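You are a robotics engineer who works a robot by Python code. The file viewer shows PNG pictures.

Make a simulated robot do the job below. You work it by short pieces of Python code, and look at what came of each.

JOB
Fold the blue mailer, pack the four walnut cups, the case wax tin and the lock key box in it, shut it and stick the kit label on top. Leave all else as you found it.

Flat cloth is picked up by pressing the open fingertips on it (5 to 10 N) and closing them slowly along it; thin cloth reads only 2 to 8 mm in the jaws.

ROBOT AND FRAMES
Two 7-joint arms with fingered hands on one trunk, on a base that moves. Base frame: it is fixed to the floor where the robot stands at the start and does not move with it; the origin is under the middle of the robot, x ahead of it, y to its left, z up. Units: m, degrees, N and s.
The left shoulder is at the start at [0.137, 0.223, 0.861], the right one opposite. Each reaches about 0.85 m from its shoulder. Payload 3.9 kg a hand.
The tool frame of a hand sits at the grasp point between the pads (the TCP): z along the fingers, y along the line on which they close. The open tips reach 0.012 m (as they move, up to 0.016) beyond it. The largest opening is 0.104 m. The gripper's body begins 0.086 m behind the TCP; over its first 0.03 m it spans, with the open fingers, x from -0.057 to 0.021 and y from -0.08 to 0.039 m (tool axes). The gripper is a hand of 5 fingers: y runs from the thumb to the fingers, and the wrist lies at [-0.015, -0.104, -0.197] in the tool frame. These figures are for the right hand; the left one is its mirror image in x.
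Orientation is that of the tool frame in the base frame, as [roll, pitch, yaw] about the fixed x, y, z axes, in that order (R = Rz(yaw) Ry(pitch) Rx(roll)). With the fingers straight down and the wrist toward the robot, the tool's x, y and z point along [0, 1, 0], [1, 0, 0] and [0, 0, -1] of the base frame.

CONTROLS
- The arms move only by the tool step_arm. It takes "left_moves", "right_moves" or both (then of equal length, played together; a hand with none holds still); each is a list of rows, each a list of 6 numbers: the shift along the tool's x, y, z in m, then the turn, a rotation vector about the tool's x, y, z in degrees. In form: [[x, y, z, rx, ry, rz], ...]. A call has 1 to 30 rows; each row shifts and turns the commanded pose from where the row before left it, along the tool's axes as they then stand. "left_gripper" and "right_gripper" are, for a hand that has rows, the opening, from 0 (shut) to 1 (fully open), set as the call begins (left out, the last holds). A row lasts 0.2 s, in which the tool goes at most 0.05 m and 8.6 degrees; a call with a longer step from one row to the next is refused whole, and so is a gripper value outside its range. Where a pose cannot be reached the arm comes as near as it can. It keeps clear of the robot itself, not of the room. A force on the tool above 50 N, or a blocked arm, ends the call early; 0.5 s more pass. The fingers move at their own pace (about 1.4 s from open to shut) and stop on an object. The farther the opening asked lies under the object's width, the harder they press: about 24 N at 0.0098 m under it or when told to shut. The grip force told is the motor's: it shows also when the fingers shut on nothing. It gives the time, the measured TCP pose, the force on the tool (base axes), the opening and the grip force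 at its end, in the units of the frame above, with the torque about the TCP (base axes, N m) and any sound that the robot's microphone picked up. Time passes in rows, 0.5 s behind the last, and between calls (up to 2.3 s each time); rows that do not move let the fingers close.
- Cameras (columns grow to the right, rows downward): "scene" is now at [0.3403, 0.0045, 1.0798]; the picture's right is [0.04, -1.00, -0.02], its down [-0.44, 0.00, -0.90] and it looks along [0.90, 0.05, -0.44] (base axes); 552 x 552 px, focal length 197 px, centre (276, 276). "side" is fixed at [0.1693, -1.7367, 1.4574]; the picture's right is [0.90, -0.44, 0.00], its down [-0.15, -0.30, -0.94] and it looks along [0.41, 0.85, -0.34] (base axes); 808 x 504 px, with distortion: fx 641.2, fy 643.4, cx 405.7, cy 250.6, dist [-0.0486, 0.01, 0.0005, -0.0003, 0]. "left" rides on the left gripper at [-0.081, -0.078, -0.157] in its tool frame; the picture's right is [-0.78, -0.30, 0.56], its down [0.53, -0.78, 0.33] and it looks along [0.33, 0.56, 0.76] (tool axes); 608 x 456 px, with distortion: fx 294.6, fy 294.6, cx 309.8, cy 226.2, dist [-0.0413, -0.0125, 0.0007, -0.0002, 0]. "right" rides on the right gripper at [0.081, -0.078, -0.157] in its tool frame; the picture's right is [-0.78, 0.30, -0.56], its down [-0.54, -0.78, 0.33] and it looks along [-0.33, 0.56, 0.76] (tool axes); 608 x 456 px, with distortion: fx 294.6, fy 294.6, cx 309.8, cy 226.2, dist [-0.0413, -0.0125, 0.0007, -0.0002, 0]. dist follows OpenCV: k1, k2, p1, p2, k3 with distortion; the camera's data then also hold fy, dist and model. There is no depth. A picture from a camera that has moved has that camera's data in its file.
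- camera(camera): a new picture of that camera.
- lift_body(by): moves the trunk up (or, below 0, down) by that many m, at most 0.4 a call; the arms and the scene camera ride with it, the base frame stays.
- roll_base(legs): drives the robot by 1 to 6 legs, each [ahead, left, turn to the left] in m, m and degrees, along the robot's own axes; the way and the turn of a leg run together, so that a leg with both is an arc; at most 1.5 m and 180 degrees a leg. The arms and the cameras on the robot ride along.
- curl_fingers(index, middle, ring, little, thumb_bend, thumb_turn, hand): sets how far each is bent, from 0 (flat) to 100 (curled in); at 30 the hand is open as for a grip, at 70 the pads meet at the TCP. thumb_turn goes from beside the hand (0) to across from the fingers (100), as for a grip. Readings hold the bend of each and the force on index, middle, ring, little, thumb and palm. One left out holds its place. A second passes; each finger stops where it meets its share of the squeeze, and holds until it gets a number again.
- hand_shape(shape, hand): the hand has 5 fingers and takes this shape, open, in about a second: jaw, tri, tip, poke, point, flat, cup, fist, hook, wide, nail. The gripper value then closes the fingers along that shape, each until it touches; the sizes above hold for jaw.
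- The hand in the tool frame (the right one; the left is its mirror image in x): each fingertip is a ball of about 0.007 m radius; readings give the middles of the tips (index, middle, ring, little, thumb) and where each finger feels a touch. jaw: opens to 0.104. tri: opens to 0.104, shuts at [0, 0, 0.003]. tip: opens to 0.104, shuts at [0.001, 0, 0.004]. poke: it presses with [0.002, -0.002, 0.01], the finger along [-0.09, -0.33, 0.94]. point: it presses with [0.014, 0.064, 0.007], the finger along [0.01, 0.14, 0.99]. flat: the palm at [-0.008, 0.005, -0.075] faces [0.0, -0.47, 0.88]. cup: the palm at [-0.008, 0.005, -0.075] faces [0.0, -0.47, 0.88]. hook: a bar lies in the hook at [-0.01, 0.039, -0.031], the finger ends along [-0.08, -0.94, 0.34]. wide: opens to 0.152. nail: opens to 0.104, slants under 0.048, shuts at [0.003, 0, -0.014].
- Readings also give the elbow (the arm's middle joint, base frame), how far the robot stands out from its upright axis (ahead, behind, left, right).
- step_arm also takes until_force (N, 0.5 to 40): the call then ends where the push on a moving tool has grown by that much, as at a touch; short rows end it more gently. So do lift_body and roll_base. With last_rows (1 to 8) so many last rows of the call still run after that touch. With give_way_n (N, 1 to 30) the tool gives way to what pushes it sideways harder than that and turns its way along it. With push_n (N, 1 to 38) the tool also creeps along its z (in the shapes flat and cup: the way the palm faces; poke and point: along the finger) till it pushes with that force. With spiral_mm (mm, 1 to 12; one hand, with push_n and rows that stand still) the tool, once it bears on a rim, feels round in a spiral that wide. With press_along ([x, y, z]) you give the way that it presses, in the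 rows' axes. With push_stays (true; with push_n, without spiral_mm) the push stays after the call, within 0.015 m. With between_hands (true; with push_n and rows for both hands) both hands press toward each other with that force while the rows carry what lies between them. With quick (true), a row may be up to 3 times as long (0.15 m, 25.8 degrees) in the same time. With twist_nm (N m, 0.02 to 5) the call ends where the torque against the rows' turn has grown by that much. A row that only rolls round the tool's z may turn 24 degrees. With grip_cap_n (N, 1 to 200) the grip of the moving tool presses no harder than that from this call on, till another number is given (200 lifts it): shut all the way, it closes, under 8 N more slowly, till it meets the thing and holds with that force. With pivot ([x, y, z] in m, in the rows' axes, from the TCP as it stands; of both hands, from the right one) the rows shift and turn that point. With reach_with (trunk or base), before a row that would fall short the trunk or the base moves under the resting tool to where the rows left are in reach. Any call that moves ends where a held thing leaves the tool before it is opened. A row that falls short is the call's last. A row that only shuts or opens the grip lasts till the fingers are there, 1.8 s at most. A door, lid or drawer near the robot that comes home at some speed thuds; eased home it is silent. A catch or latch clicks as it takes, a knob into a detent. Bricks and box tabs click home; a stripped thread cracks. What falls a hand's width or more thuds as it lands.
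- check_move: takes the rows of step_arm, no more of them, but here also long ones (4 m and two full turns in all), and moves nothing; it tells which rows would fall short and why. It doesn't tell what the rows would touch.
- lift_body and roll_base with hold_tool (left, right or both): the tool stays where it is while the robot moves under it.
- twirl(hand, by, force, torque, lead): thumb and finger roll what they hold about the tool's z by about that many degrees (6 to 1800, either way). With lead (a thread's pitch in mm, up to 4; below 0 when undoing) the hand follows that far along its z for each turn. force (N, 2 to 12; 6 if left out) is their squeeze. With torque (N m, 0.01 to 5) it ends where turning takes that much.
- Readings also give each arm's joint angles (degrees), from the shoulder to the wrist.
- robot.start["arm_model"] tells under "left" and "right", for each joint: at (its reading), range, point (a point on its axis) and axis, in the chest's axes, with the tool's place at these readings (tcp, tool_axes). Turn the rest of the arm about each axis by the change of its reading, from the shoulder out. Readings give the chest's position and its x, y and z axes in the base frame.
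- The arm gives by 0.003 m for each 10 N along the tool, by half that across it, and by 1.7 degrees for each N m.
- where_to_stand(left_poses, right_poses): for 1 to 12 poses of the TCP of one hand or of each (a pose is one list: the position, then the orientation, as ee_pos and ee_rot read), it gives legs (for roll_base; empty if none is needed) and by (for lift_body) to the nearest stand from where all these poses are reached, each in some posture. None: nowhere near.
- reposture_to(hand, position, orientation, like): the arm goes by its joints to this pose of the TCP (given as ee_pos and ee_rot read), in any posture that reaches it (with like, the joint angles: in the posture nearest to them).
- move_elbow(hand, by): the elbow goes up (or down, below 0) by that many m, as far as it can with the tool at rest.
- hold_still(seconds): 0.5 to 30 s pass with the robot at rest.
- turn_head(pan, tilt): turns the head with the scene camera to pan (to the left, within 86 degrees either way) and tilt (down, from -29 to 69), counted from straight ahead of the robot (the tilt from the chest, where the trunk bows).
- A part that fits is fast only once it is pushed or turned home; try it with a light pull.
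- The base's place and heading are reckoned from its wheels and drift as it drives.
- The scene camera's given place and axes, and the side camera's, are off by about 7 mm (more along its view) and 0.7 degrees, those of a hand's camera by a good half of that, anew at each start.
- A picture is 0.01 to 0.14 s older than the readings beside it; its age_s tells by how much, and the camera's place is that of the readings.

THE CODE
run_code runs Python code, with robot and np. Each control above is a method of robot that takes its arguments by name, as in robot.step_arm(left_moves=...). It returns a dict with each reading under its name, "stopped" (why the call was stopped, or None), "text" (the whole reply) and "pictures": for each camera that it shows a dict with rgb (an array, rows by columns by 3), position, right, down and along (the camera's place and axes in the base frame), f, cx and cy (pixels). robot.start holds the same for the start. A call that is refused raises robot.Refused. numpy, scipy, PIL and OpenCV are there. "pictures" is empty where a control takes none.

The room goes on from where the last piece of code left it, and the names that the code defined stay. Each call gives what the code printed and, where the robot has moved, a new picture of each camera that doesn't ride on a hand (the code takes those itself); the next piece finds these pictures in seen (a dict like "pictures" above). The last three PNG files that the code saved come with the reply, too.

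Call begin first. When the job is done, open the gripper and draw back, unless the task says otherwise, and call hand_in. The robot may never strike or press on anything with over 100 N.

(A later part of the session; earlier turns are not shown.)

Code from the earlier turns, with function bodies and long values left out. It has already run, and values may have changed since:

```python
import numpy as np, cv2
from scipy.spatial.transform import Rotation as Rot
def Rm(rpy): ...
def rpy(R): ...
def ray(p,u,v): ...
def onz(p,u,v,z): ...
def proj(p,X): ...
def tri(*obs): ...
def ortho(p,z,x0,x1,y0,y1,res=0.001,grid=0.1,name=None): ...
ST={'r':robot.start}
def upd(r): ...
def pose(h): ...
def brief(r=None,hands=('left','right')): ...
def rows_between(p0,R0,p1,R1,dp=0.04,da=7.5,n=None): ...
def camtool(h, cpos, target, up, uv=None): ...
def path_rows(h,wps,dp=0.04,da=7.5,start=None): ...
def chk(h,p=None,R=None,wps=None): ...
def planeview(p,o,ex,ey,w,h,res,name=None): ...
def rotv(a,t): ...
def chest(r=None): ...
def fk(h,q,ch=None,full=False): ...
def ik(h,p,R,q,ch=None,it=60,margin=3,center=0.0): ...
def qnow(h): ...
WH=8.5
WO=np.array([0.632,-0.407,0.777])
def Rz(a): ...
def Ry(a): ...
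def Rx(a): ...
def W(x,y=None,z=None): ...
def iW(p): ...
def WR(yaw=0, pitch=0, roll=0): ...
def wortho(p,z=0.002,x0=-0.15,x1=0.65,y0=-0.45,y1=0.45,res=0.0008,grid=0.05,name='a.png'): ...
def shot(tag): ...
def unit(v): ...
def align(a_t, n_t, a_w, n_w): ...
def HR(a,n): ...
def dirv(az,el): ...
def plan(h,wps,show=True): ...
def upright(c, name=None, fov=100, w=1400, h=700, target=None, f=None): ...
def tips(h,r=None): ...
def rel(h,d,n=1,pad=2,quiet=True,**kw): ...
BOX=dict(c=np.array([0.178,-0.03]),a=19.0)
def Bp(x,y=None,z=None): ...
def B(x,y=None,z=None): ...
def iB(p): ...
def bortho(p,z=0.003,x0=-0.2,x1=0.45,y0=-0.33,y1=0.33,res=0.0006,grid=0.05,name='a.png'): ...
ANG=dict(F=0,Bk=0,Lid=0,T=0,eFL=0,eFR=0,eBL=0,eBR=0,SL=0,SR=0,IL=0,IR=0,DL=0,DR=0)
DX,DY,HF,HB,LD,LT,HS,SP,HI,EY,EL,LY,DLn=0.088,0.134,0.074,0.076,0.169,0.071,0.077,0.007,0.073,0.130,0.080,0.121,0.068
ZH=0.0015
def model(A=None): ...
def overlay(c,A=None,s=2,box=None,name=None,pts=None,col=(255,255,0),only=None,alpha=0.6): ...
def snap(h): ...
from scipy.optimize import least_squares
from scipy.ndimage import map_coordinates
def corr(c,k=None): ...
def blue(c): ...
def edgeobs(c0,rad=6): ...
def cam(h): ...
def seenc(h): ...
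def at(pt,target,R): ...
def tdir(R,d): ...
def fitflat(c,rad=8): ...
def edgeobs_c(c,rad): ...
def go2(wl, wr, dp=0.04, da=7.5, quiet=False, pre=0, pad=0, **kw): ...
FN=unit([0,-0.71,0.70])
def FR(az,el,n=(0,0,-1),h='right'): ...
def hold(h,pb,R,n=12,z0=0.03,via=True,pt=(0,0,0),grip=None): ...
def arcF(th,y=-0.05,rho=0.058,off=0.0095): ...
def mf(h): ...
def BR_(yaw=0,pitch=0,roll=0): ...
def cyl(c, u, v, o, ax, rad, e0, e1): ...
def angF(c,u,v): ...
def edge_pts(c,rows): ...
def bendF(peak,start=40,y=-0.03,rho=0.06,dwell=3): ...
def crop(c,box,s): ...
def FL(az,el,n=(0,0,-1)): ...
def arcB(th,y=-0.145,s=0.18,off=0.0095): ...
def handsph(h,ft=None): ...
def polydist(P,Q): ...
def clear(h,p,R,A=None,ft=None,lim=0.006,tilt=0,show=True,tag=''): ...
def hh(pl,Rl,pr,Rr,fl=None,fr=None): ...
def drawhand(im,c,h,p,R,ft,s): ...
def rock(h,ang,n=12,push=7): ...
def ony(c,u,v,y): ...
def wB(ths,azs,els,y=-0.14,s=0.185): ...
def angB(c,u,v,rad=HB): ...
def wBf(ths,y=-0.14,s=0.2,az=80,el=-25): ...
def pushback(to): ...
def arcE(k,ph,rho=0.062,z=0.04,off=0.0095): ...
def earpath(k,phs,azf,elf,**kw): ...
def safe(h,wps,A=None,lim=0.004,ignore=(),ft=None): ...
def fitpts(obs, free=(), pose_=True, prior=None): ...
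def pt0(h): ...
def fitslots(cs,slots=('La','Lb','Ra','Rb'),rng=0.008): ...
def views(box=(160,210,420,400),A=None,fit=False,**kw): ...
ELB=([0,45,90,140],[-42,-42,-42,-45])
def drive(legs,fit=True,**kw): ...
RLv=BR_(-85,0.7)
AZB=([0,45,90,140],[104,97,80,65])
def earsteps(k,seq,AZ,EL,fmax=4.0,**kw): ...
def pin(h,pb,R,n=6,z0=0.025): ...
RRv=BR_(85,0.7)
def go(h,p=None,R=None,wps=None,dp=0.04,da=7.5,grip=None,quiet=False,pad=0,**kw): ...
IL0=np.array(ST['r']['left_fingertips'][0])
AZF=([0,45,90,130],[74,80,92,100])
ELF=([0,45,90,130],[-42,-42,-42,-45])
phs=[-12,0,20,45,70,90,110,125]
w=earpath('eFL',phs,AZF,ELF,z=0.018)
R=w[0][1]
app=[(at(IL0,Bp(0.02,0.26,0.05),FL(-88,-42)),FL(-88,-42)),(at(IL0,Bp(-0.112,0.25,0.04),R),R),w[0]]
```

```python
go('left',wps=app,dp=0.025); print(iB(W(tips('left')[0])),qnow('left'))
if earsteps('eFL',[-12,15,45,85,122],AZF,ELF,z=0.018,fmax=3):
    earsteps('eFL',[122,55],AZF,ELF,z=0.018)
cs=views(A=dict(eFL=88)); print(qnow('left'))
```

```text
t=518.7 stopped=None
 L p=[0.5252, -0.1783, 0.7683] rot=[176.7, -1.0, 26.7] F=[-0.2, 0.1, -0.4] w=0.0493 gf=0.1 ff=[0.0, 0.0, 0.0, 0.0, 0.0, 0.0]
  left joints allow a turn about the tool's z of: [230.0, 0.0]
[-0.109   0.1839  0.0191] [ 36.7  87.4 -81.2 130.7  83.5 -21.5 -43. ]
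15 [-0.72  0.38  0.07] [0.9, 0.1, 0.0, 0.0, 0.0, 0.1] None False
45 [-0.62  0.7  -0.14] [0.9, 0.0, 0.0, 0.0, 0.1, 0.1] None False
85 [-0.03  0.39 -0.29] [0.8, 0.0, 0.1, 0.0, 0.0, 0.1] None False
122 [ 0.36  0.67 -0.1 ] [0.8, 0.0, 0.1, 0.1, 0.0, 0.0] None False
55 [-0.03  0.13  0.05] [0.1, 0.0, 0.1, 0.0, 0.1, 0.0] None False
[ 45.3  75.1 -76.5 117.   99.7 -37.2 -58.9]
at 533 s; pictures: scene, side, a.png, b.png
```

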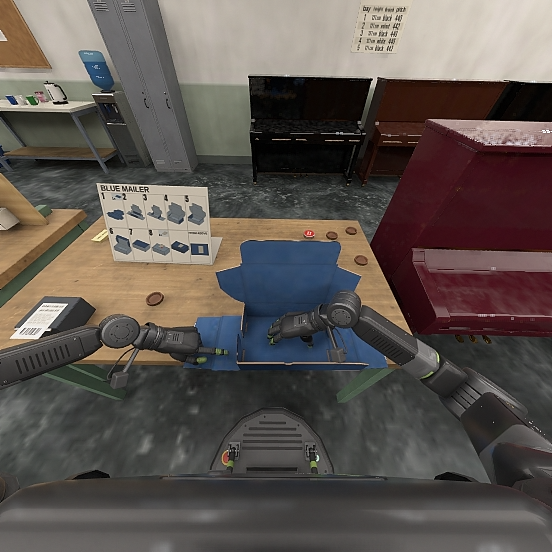

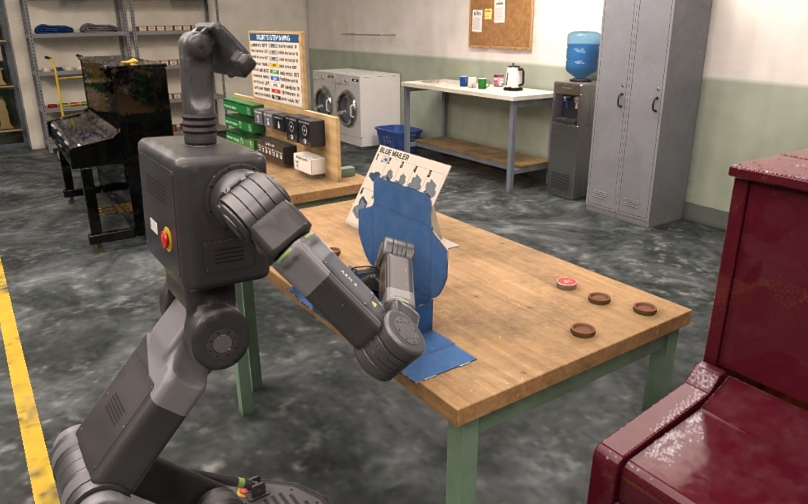

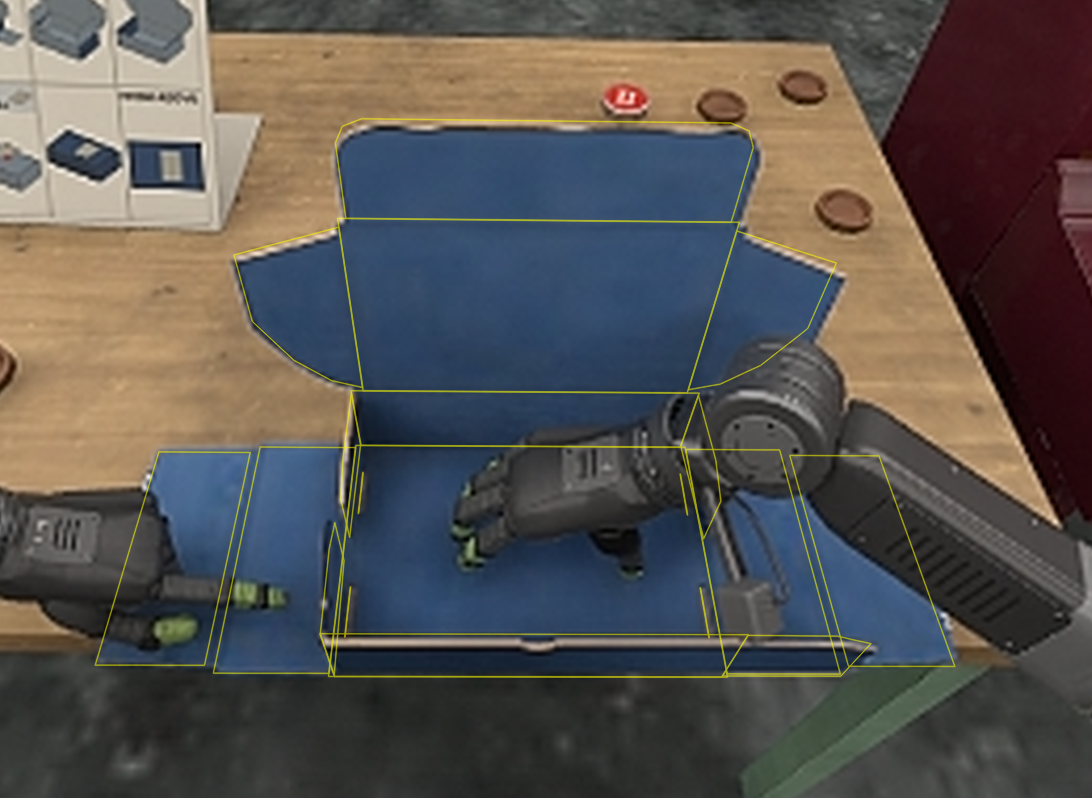

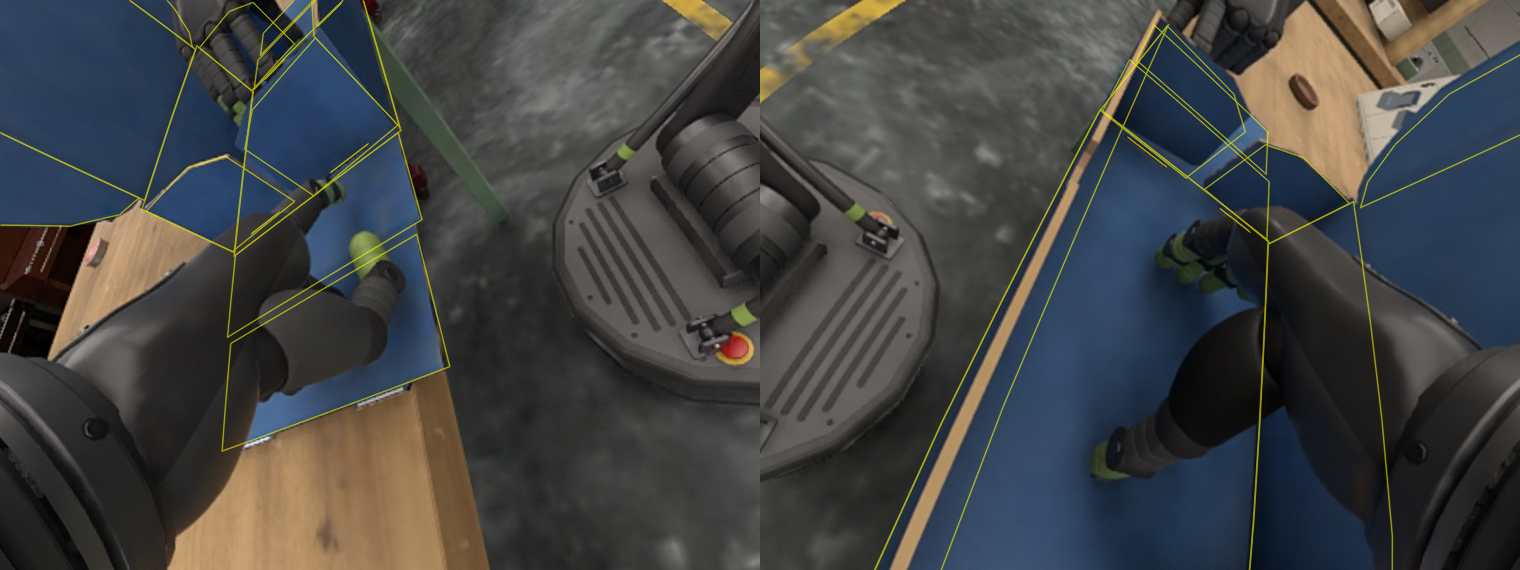

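```python
ANG.update(eFL=84,F=87)
go('left',at(IL0,Bp(-0.03,0.27,0.13),FL(-80,-42)),FL(-80,-42),quiet=True)
go('right',wps=[(B(-0.02,-0.02,0.13),RRv),(B(-0.03,-0.27,0.14),BR_(75,10))],quiet=True)
upd(robot.hand_shape(shape='jaw',hand='left')); pt0('right'); IR0=np.array(ST['r']['right_fingertips'][0])
RLv=BR_(-85,0.7)
w=[(B(-0.025,0.2,0.13),RLv),(B(-0.018,0.025,0.13),RLv),(B(-0.018,0.025,0.03),RLv)]
if safe('left',w):
    go('left',wps=w[:2],grip=1.0,quiet=True); hold('left',(-0.018,0.025),RLv,24,via=False)
    fitslots([cam('scene'),cam('left'),cam('right')],rng=0.004)
    w=earpath('eFR',phs,AZF,ELF,z=0.018); R=w[0][1]
    app=[(at(IR0,Bp(-0.07,-0.28,0.12),FR(80,-42)),FR(80,-42)),(at(IR0,Bp(-0.112,-0.25,0.04),R),R),w[0]]
    plan('right',app+w[3::2]); chk('right',wps=app+w[1:]); print(safe('right',app))
```

```text
right [[0.0094, 0.078, -0.0071], [-0.0089, -0.0071, -0.0573], [-0.0245, -0.0098, -0.0632], [-0.0367, -0.0099, -0.0671], [0.0211, 0.0357, -0.035]]
t=554.6 stopped=None
 L p=[0.6737, -0.4148, 0.7916] rot=[177.8, -0.7, 14.0] F=[-2.6, 4.6, 26.0] w=0.0974 gf=0.1 ff=[0.0, 15.9, 0.0, 0.0, 9.5, 0.0]
  left joints allow a turn about the tool's z of: [180.0, -120.0]
[[0.0419, -0.0721, 0.0113], [0.0592, -0.0703, 0.0094], [0.0767, -0.0692, 0.0137], [0.0902, -0.0646, 0.0338], [0.0367, 0.0464, 0.0075]]
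slots {'c': array([ 0.0635, -0.0367]), 'a': -0.6233081044384194} 1390
 q [   9.  108.  -39.  111.  150.  -48. -102.] err 0.000 elbow [-0.271 -0.54   0.476] wrist [-0.027 -0.51   0.299]
 q [   8.  105.  -55.  119.  151.  -28. -109.] err 0.000 elbow [-0.272 -0.546  0.452] wrist [-0.091 -0.476  0.219]
 q [-10.  98. -37. 125. 125. -19. -83.] err 0.000 elbow [-0.254 -0.552  0.411] wrist [-0.088 -0.415  0.197]
 q [ -4.  75. -20. 114. 102. -51. -67.] err 0.000 elbow [-0.268 -0.539  0.288] wrist [-0.009 -0.41   0.197]
 q [ 17.  59. -29. 107.  95. -70. -69.] err 0.000 elbow [-0.215 -0.501  0.216] wrist [ 0.057 -0.369  0.197]
 q [ 24.  53. -35. 108.  89. -76. -66.] err 0.000 elbow [-0.184 -0.479  0.197] wrist [ 0.074 -0.32   0.206]
every row is in reach
right fingertips at the last pose, as now bent (base frame): [[0.673, -0.522, 0.817], [0.721, -0.616, 0.848], [0.737, -0.614, 0.854], [0.748, -0.611, 0.859], [0.68, -0.582, 0.826]]
True
at 555 s; pictures: scene, side
```

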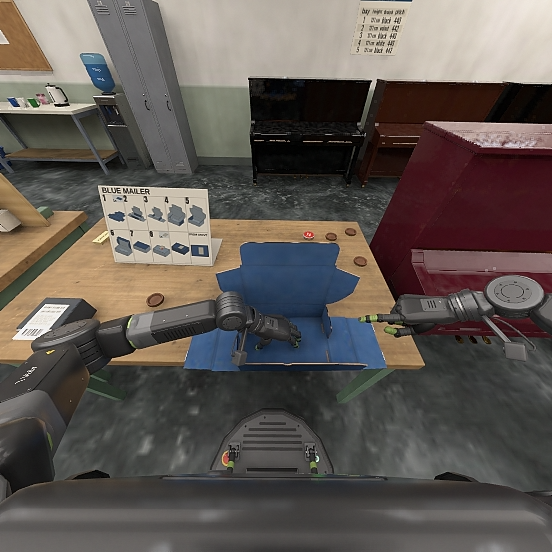

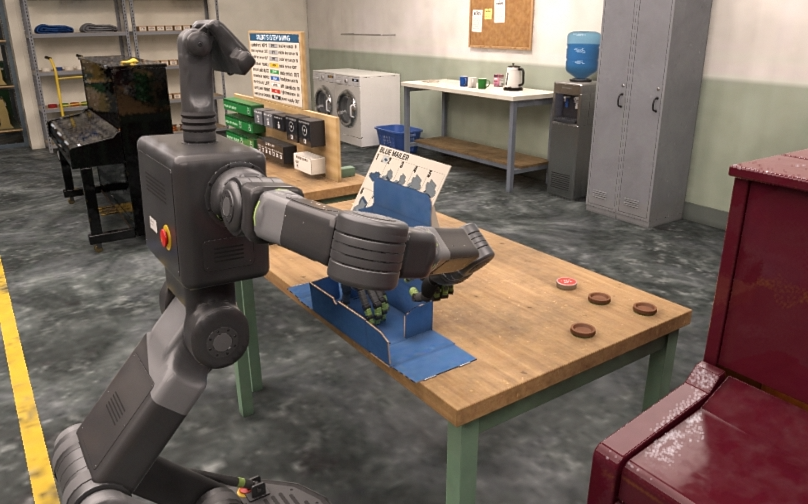

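```python
r=upd(robot.curl_fingers(index=0,hand='right')); r=upd(robot.hold_still(seconds=1)); print(r['right_bend'],r['right_fingertips'][0]); IR0=np.array(r['right_fingertips'][0])
r=upd(robot.move_elbow(hand='right',by=-0.15)); print(qnow('right'),iW(r['right_elbow']))
BOX.update(c=np.array([0.061,-0.0355]),a=0.7)
cs=views(fit=True,rng=0.003); brief()
```

```text
[0.0, 100.0, 100.0, 100.0, 100.0, 83.0] [0.0118, 0.0957, -0.0248]
[ -2.8  90.5 -10.2 115.3 128.2 -52.1 -69.8] [-0.2519 -0.5556  0.3882]
slots {'c': array([ 0.0621, -0.0374]), 'a': 0.2347787889891515} 1606
t=559.1 stopped=None
 L p=[0.6726, -0.4141, 0.7915] rot=[178.1, -0.7, 13.8] F=[-1.0, 4.3, 19.2] w=0.0942 gf=0.0 ff=[0.0, 14.0, 0.1, 0.0, 4.8, 0.0]
 R p=[0.7085, -0.7086, 0.9094] rot=[170.9, -0.9, 174.1] F=[0.5, -0.3, -1.5] w=0.0471 gf=0.0 ff=[0.1, 0.0, 0.0, 0.0, 0.1, 0.0]
  right hand out of reach, approached as far as the arm can: row 1
at 561 s; pictures: scene, side, a.png, b.png
```

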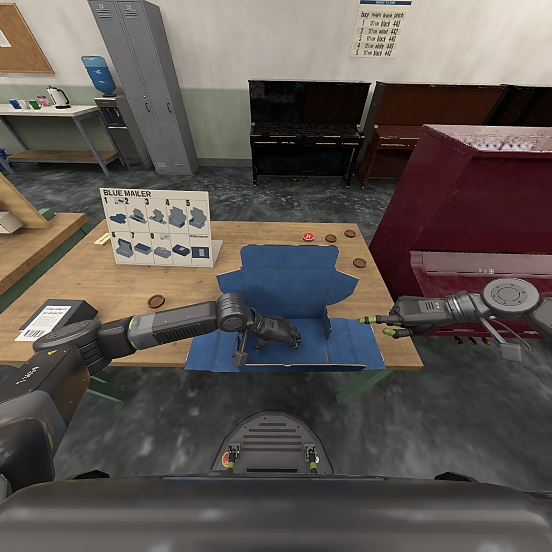

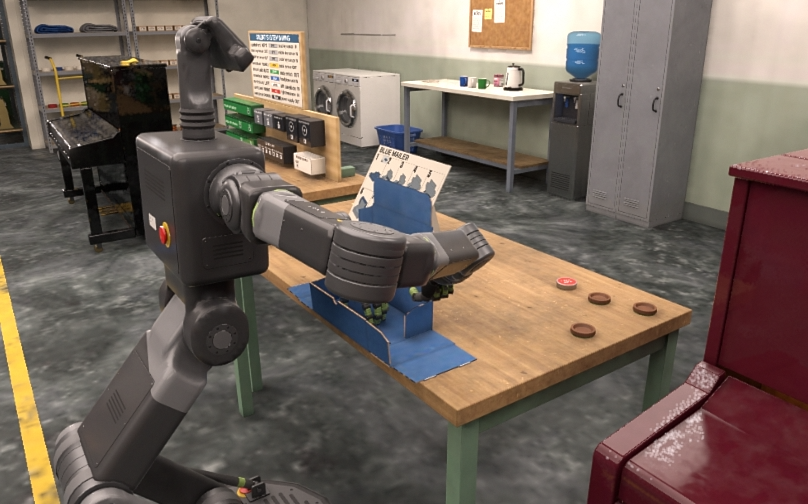

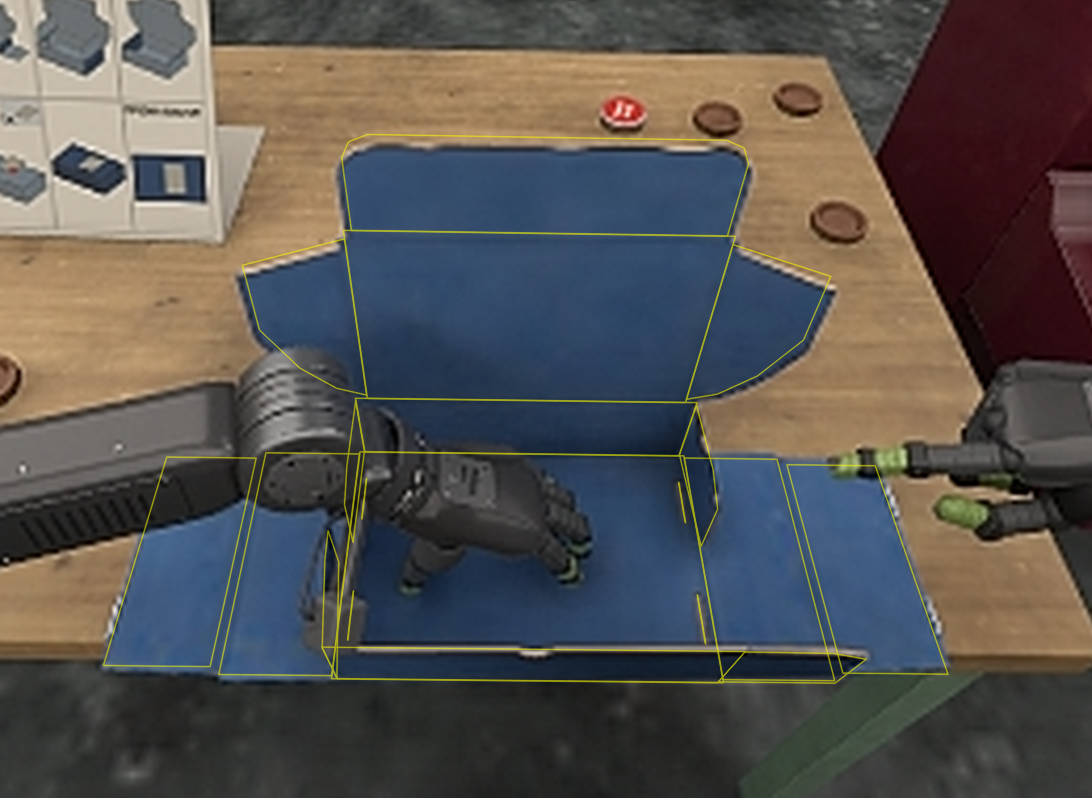

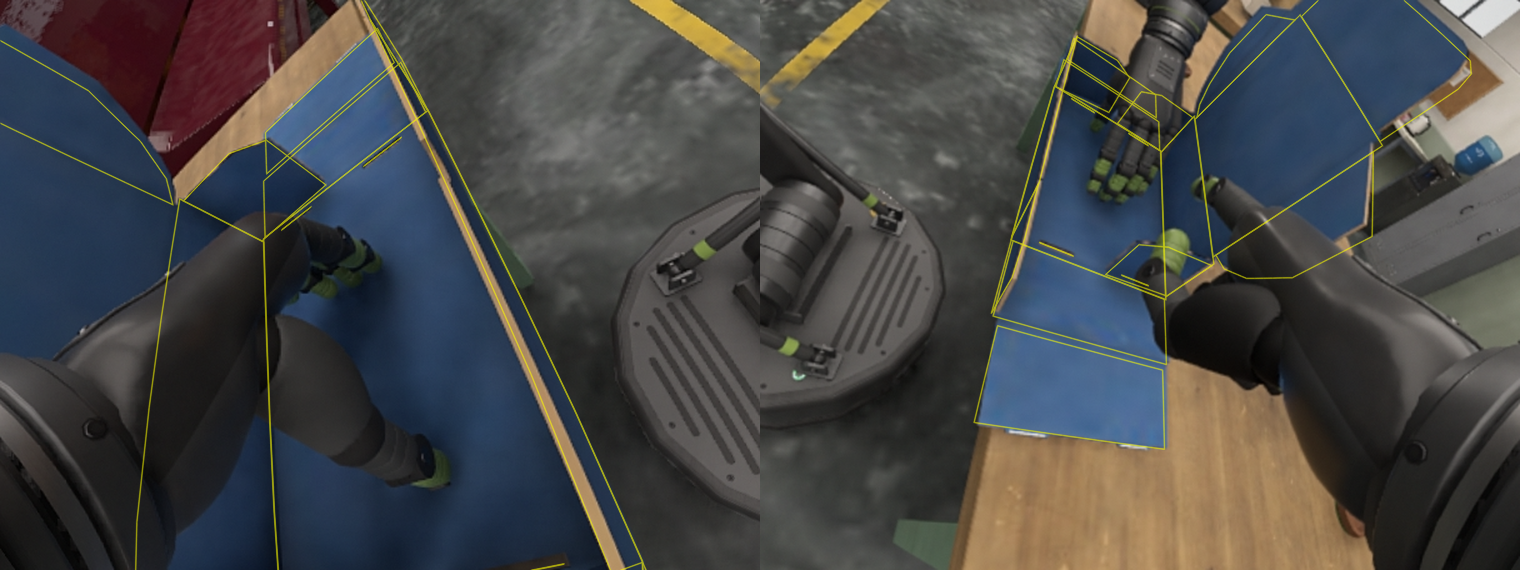

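```python
def repost(h,like,p=None,R=None):
    p0,R0=pose(h); p=p0 if p is None else p; R=R0 if R is None else R
    q,e1,e2=ik(h,p,R,like); print('target',q.round(),round(e1,4))
    try:
        r=upd(robot.reposture_to(hand=h,position=list(map(float,p)),orientation=list(map(float,rpy(R))),like=list(map(float,q)))); print(qnow(h),r['stopped'])
    except robot.Refused as e: print('refused',e)
q=qnow('right'); q[0]+=55; q[2]-=55; repost('right',q)
print(ST['r']['trunk travel left (down, up)']); brief()
w=earpath('eFR',phs,AZF,ELF,z=0.018); R=w[0][1]
app=[(at(IR0,Bp(-0.07,-0.28,0.10),FR(80,-42)),FR(80,-42)),(at(IR0,Bp(-0.112,-0.25,0.04),R),R),w[0]]
plan('right',app+w[3::2]); print(safe('right',app))
```

```text
target [ 52.  89. -65. 114. 128. -53. -70.] 0.0001
[ -3.1  89.8 -10.6 114.8 127.6 -52.1 -70.3] None
[-0.286, 0.105]
t=564.9 stopped=None
 L p=[0.6728, -0.4139, 0.7915] rot=[178.1, -0.7, 13.8] F=[-2.6, 6.3, 24.4] w=0.0927 gf=0.2 ff=[0.1, 15.3, 0.1, 0.2, 9.5, 0.0]
 R p=[0.707, -0.709, 0.9093] rot=[171.0, -0.8, 174.1] F=[-0.8, -0.1, 0.1] w=0.0471 gf=0.1 ff=[0.0, 0.0, 0.1, 0.1, 0.0, 0.0]
 q [  -0.  103.  -35.  105.  148.  -48. -106.] err 0.000 elbow [-0.261 -0.548  0.45 ] wrist [-0.025 -0.528  0.261]
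 q [   1.  102.  -50.  113.  154.  -30. -115.] err 0.000 elbow [-0.265 -0.55   0.44 ] wrist [-0.088 -0.496  0.201]
 q [-11.  94. -36. 119. 128. -23. -90.] err 0.000 elbow [-0.261 -0.554  0.395] wrist [-0.086 -0.434  0.179]
 q [ -0.  74. -26. 108. 105. -50. -74.] err 0.000 elbow [-0.265 -0.538  0.289] wrist [-0.005 -0.429  0.179]
 q [ 18.  59. -32. 100.  97. -68. -76.] err 0.000 elbow [-0.213 -0.501  0.223] wrist [ 0.064 -0.387  0.179]
 q [ 25.  53. -38. 102.  91. -74. -72.] err 0.000 elbow [-0.184 -0.481  0.206] wrist [ 0.082 -0.337  0.188]
True
at 565 s; pictures: scene, side
```

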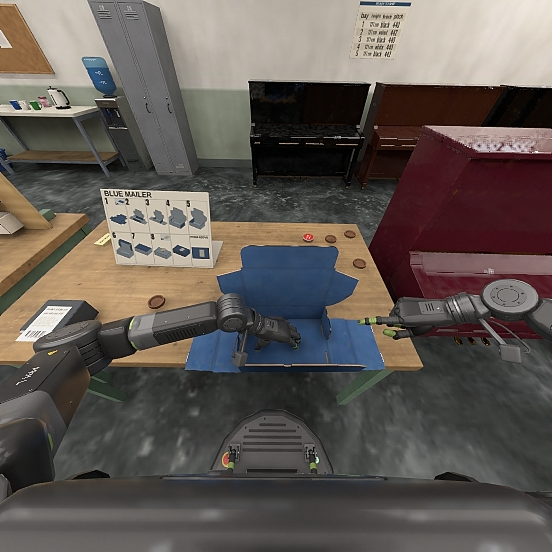

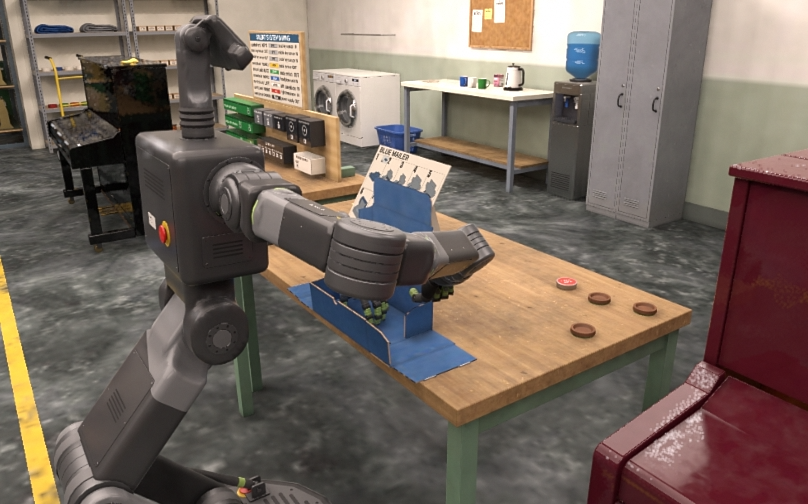

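```python
r=go('right',wps=app,dp=0.025); print(iB(W(tips('right')[0])),qnow('right'))
if not r['stopped'] and 'out of reach' not in r['text'] and earsteps('eFR',[-12,15,45,85,123],AZF,ELF,z=0.018,fmax=3):
    earsteps('eFR',[123,55],AZF,ELF,z=0.018)
cs=views(A=dict(eFR=86)); print(qnow('right'))
```

```text
t=570.4 stopped=None
 R p=[0.6141, -0.7351, 0.7692] rot=[176.4, 1.3, 171.4] F=[-0.7, 0.3, 0.2] w=0.0471 gf=0.1 ff=[0.0, 0.1, 0.0, 0.1, 0.0, 0.1]
  right joints allow a turn about the tool's z of: [80.0, -170.0]
[-0.1108 -0.1896  0.0198] [ -3.6  93.7 -44.5 119.2 129.1 -22.5 -91.6]
15 [-0.95 -0.32 -0.07] [0.9, 0.0, 0.0, 0.0, 0.0, 0.0] None False
45 [ 0.18 -0.7  -0.49] [1.1, 0.1, 0.1, 0.0, 0.0, 0.1] None False
85 [ 0.03 -0.68 -0.01] [0.5, 0.0, 0.0, 0.1, 0.0, 0.0] None False
123 [ 0.07 -0.55  0.05] [0.9, 0.0, 0.0, 0.0, 0.0, 0.0] None False
55 [-0.03 -0.34  0.05] [0.0, 0.0, 0.0, 0.0, 0.0, 0.0] None False
[ 10.4  74.  -36.6 107.2 106.5 -49.8 -75.9]
at 586 s; pictures: scene, side, a.png, b.png
```

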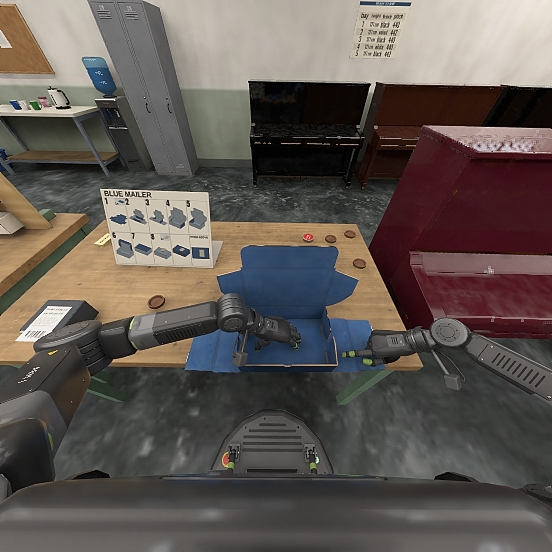

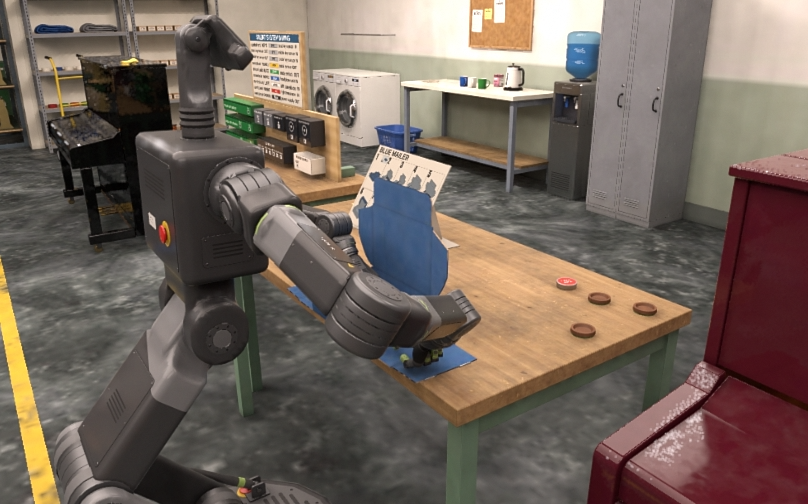

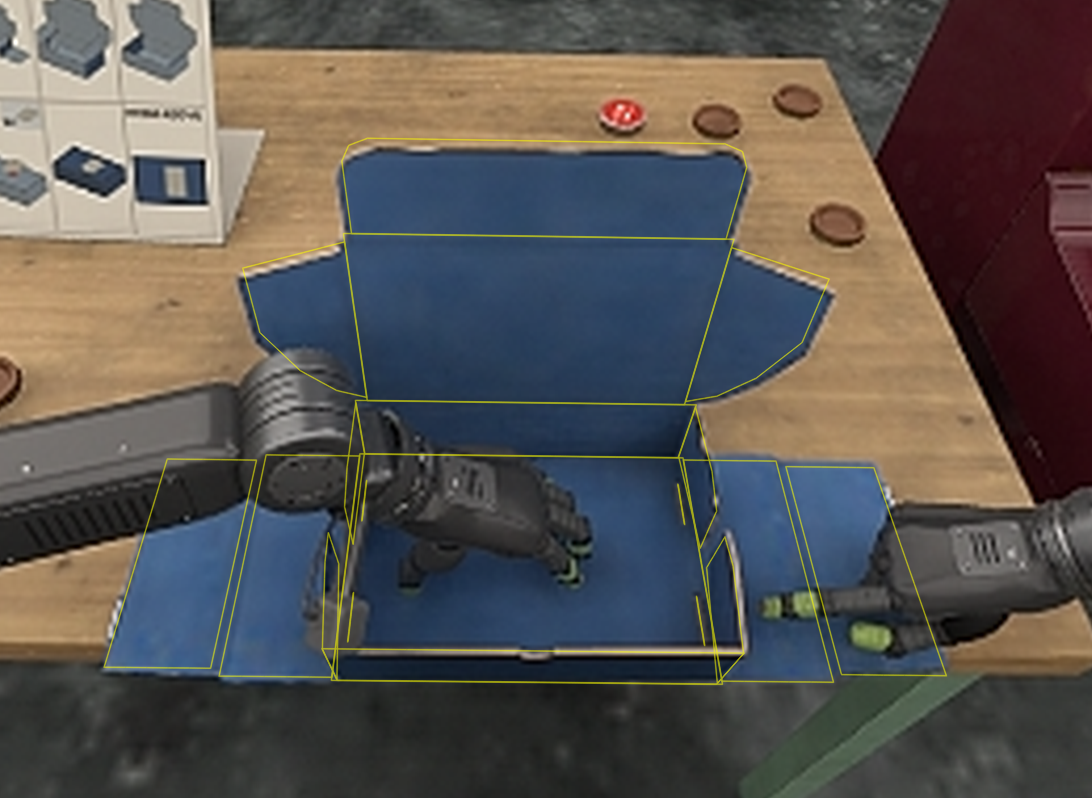

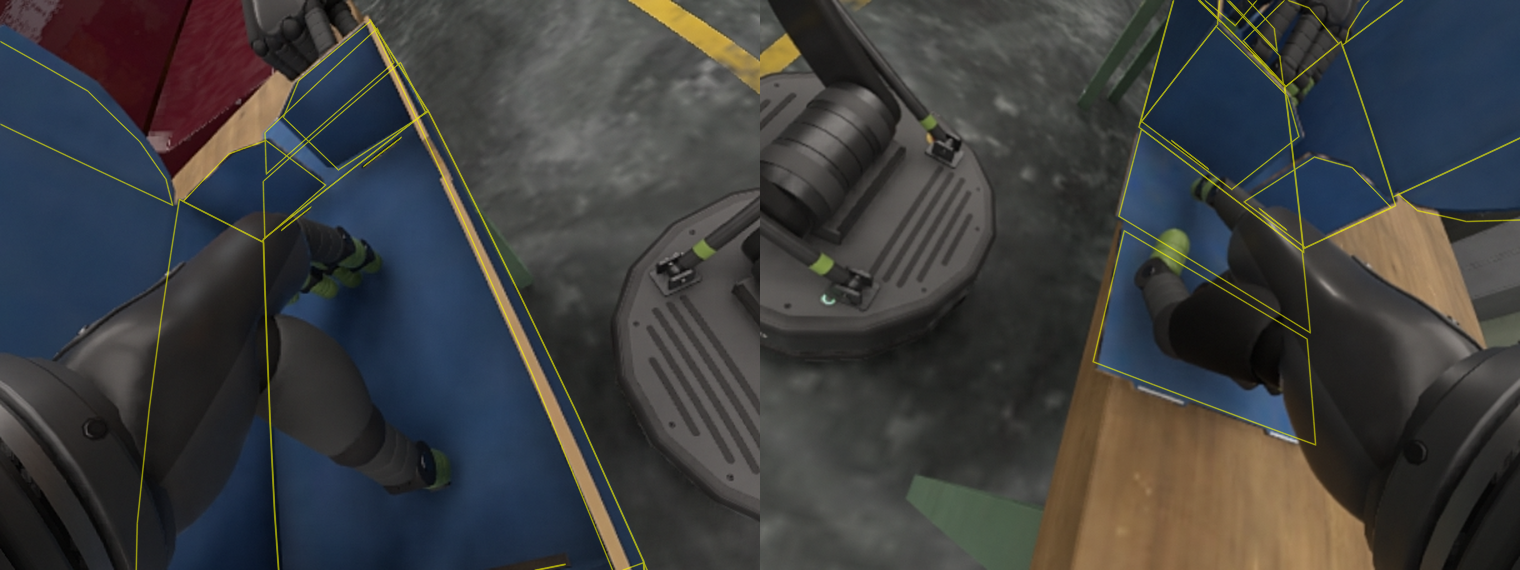

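```python
ANG.update(eFR=84,F=87,Bk=89,Lid=-1)
go('right',at(IR0,Bp(-0.04,-0.27,0.13),FR(80,-35)),FR(80,-35),quiet=True)
rel('left',(0,0,0.025),n=3,pad=0)
go('left',B(-0.018,0.03,0.035),RLv,grip=0.66,pad=3,quiet=True)
hold('left',(-0.018,0.06),RLv,22,via=False)
cs=views(fit=True,rng=0.003)
def arcS(sy,th,x,s=0.11,off=0.0095):
    t=np.radians(th); return Bp(x,sy*(DY+s*np.cos(t)+off*np.sin(t)),ZH+s*np.sin(t)-off*np.cos(t))
def HS_(h,az,el,roll=90):
    sg=1 if h=='right' else -1; a=dirv(sg*az+BOX['a'],el); n=Rot.from_rotvec(a*np.radians(sg*roll)).apply([0,0,-1.]); return FR(sg*az+BOX['a'],el,n,h)
R=HS_('right',62,-12,75); print('palm',(R@FN)@Rz(WH))
xe=-BOX['c'][0]-0.013
w=[(at(IR0,Bp(-0.11,-0.29,0.10),R),R),(at(IR0,arcS(-1,-10,-0.112),R),R),(at(IR0,arcS(-1,-10,xe),R),R),(at(IR0,arcS(-1,0,xe),R),R),(at(IR0,arcS(-1,20,xe+0.005),R),R),(at(IR0,arcS(-1,45,xe+0.015),R),R)]
plan('right',w); chk('right',wps=w)
for (p_,R_),t in zip(w,(0,0,0,0,20,45)): clear('right',p_,R_,dict(SR=t),tag=t,lim=0.008)
```

```text
t=596.4 stopped=None
 L p=[0.6712, -0.3805, 0.7941] rot=[179.6, -0.4, 14.3] F=[-0.1, 0.0, 20.4] w=0.0680 gf=2.5 ff=[5.0, 3.1, 0.0, 0.0, 12.4, 0.0]
  left joints allow a turn about the tool's z of: [180.0, -130.0]
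[[0.0439, -0.0203, 0.01], [0.0604, -0.0188, 0.0109], [0.0771, -0.018, 0.0143], [0.0918, -0.018, 0.027], [0.0412, 0.0648, 0.0113]]
slots {'c': array([ 0.0621, -0.036 ]), 'a': 1.4396460123789356} 1276
palm [-0.888   0.3838 -0.2532]
 q [ 104.  115. -144.  103.  160.  -66.  -51.] err 0.009 elbow [-0.399 -0.529  0.341] wrist [-0.174 -0.556  0.14 ]
 q [  89.  103. -144.  112.  160.  -42.  -58.] err 0.131 elbow [-0.342 -0.548  0.37 ] wrist [-0.168 -0.496  0.127]
 q [  92.  100. -144.  111.  160.  -40.  -54.] err 0.137 elbow [-0.321 -0.552  0.366] wrist [-0.139 -0.492  0.132]
 q [  94.  102. -144.  111.  160.  -43.  -53.] err 0.120 elbow [-0.334 -0.55   0.365] wrist [-0.142 -0.498  0.135]
 q [  97.  105. -144.  112.  160.  -46.  -51.] err 0.088 elbow [-0.349 -0.546  0.36 ] wrist [-0.141 -0.5    0.144]
 q [ 101.  106. -144.  116.  160.  -45.  -47.] err 0.057 elbow [-0.353 -0.545  0.355] wrist [-0.132 -0.482  0.157]
right hand would fall short: row 5, 6, 7, 8, 9 (row 5: joint 3, 5 at its end (1 is at the shoulder); short by 0.133 m and 0.0 degrees; another posture of the arm reaches the last pose; with reach_with the robot looks for a place from which the rows are in reach)
right fingertips at the last pose, as now bent (base frame): [[0.675, -0.658, 0.853], [0.603, -0.74, 0.844], [0.605, -0.751, 0.831], [0.609, -0.758, 0.821], [0.625, -0.692, 0.866]]
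0 []
0 []
0 ['table-indextip -1']
0 ['IR-indextip -3', 'IR-index -5', 'table-indextip -1']
20 ['IR-indextip 2', 'IR-index 2']
45 ['IR-indextip 1']
at 596 s; pictures: scene, side, a.png, b.png
```

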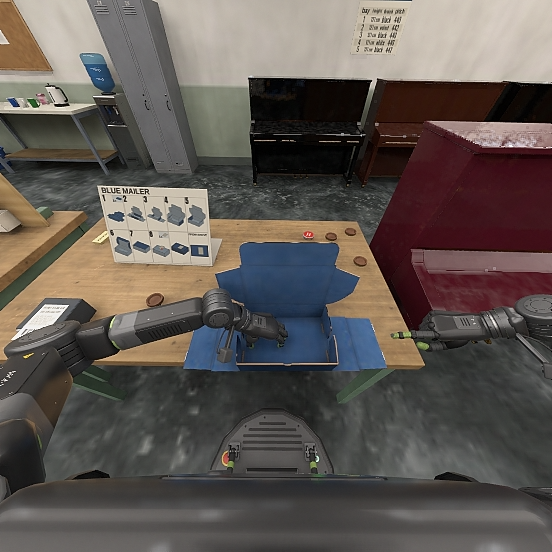

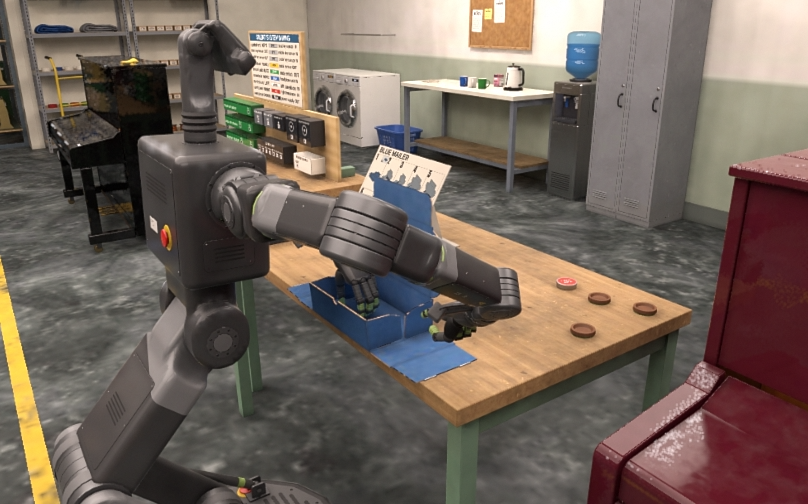

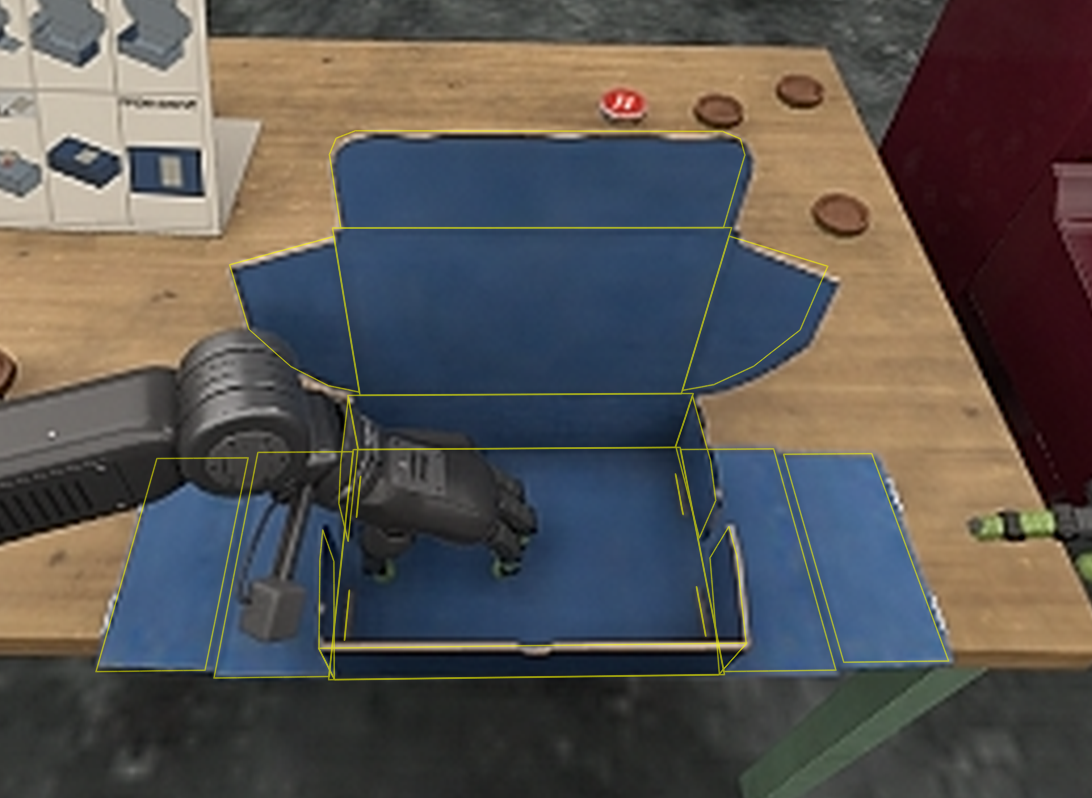

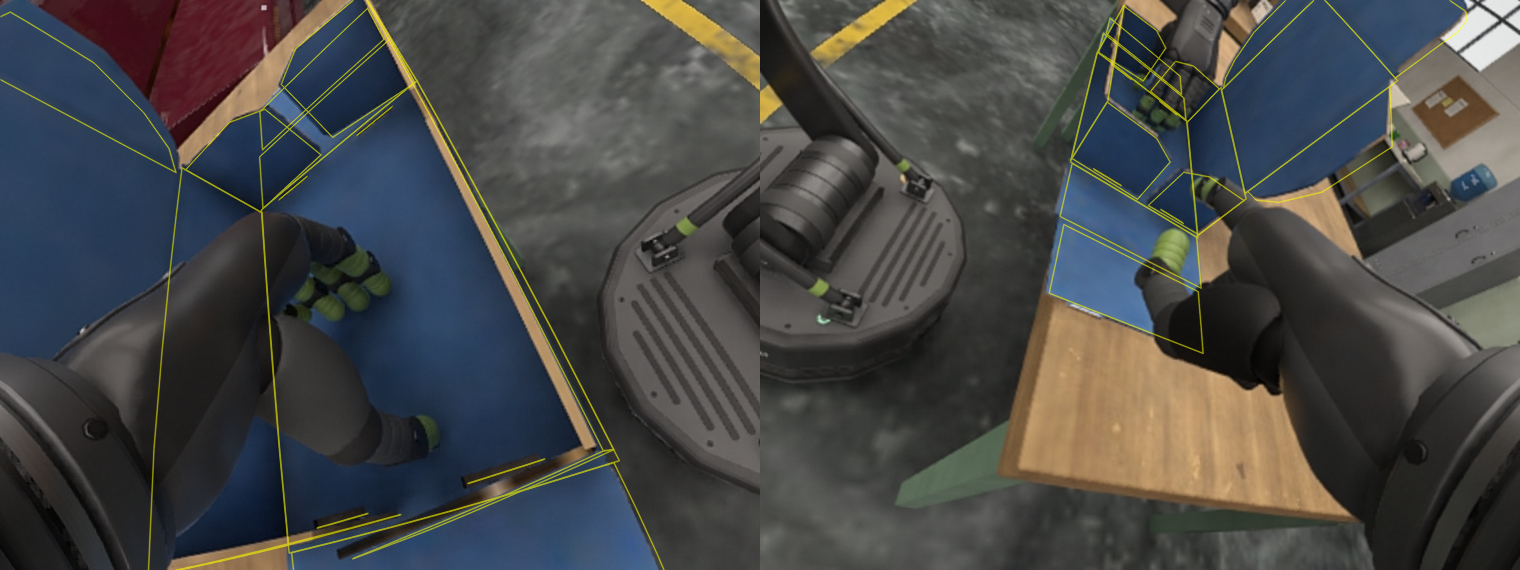

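```python
def fitedges(cs,edges,free=(),rad=(7,5,3),pose_=True,ns=8):
    keys=list(free)
    for rd in rad:
        M=model(); O=[]
        for c in cs:
            a=c['rgb'].astype(float); Bm=(a[...,2]-a[...,0])/(a[...,2]+a[...,0]+20)
            for k,i,j in edges:
                for t in np.linspace(0.12,0.88,ns):
                    P=M[k][i]*(1-t)+M[k][j]*t; X=B(P)
                    if (X-c['position'])@c['along']<0.45*np.linalg.norm(X-c['position']): continue
                    u=proj(c,X)[0]
                    if not(rd+2<u[0]<Bm.shape[1]-rd-2 and rd+2<u[1]<Bm.shape[0]-rd-2): continue
                    tn=unit(proj(c,B(P+0.01*(M[k][j]-M[k][i])))[0]-u); nn=np.array([tn[1],-tn[0]])
                    if nn@(proj(c,B(P+0.05*(M[k].mean(0)-P)))[0]-u)>0: nn=-nn
                    ss=np.arange(-rd,rd+.01,0.25); v=map_coordinates(Bm,[u[1]+ss*nn[1],u[0]+ss*nn[0]],order=1)
                    if v[0]<0.2 or v.min()>-0.1: continue
                    th=0.13; q=np.argmax(v<th); O.append((c,k,i,j,t,u+(ss[q-1]+0.25*(v[q-1]-th)/(v[q-1]-v[q]))*nn,nn))
        x0=np.r_[BOX['c'],BOX['a'],[ANG[k] for k in keys]]
        def f(x):
            M=model(dict(zip(keys,x[3:]))); Rb=Rz(x[2]).T
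            return np.r_[[(proj(c,W(np.r_[x[:2],0]+(M[k][i]*(1-t)+M[k][j]*t)@Rb))[0]-u)@nn for c,k,i,j,t,u,nn in O],(x[:3]-x0[:3])*(np.array([60,60,0.2]) if pose_ else np.array([1e5,1e5,1e3])),(x[3:]-x0[3:])*0.03]
        so=least_squares(f,x0,loss='soft_l1',f_scale=0.7,x_scale=np.r_[.003,.003,1,[3]*len(keys)]); x=so.x; BOX.update(c=x[:2],a=float(x[2])); ANG.update({k:round(float(v),1) for k,v in zip(keys,x[3:])})
    print('edges',BOX,{k:ANG[k] for k in keys},len(O),np.sqrt((so.fun[:len(O)]**2).mean()).round(2))
FLAPS=lambda s:[('I'+s,1,2),('I'+s,2,3),('S'+s,2,3)]
BOX.update(c=np.array([0.061,-0.0365]),a=0.3)
go('left',wps=[(B(-0.02,0.05,0.13),RLv),(B(0.0,0.27,0.2),BR_(-70,10))],quiet=True)
fitedges([cam('scene'),cam('right'),cam('left')],FLAPS('L')+FLAPS('R')); old=dict(BOX)
r=upd(robot.roll_base(legs=[[-0.15,0,0]])); print(r['robot x, y, heading'])
cs=[cam('scene'),cam('right'),cam('left')]; fitedges(cs,FLAPS('L')+FLAPS('R')); d=BOX['c']-old['c']; print(d); WO[:2]+=(Rz(WH)@np.r_[d,0])[:2]; BOX['c']=old['c']
cs=views(box=(160,190,420,380)); print(qnow('right'),qnow('left'))
```

```text
t=597.4 stopped=stopped in row 3 (left hand): the held thing left the tool; the commanded pose is now the measured one
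 L p=[0.6699, -0.3799, 0.8127] rot=[179.8, 0.0, 14.3] F=[0.4, 0.6, 0.2] w=0.0708 gf=0.0 ff=[0.1, 0.0, 0.1, 0.1, 0.0, 0.0]
  left joints allow a turn about the tool's z of: [180.0, -90.0] | stopped in row 3 (left hand): the held thing left the tool; the commanded pose is now the measured one
edges {'c': array([ 0.0614, -0.0373]), 'a': 0.9281394864354473} {} 46 0.37
[0.187, -0.4759, 8.7]
edges {'c': array([ 0.0548, -0.0295]), 'a': 5.286771821123631} {} 8 0.83
[-0.0067  0.0078]
[   3.8   98.1  -31.6  100.8  150.3  -55.8 -104.4] [ 55.5  39.1 -76.4 116.   68.3 -55.9 -14. ]
at 605 s; pictures: scene, side, a.png, b.png
```

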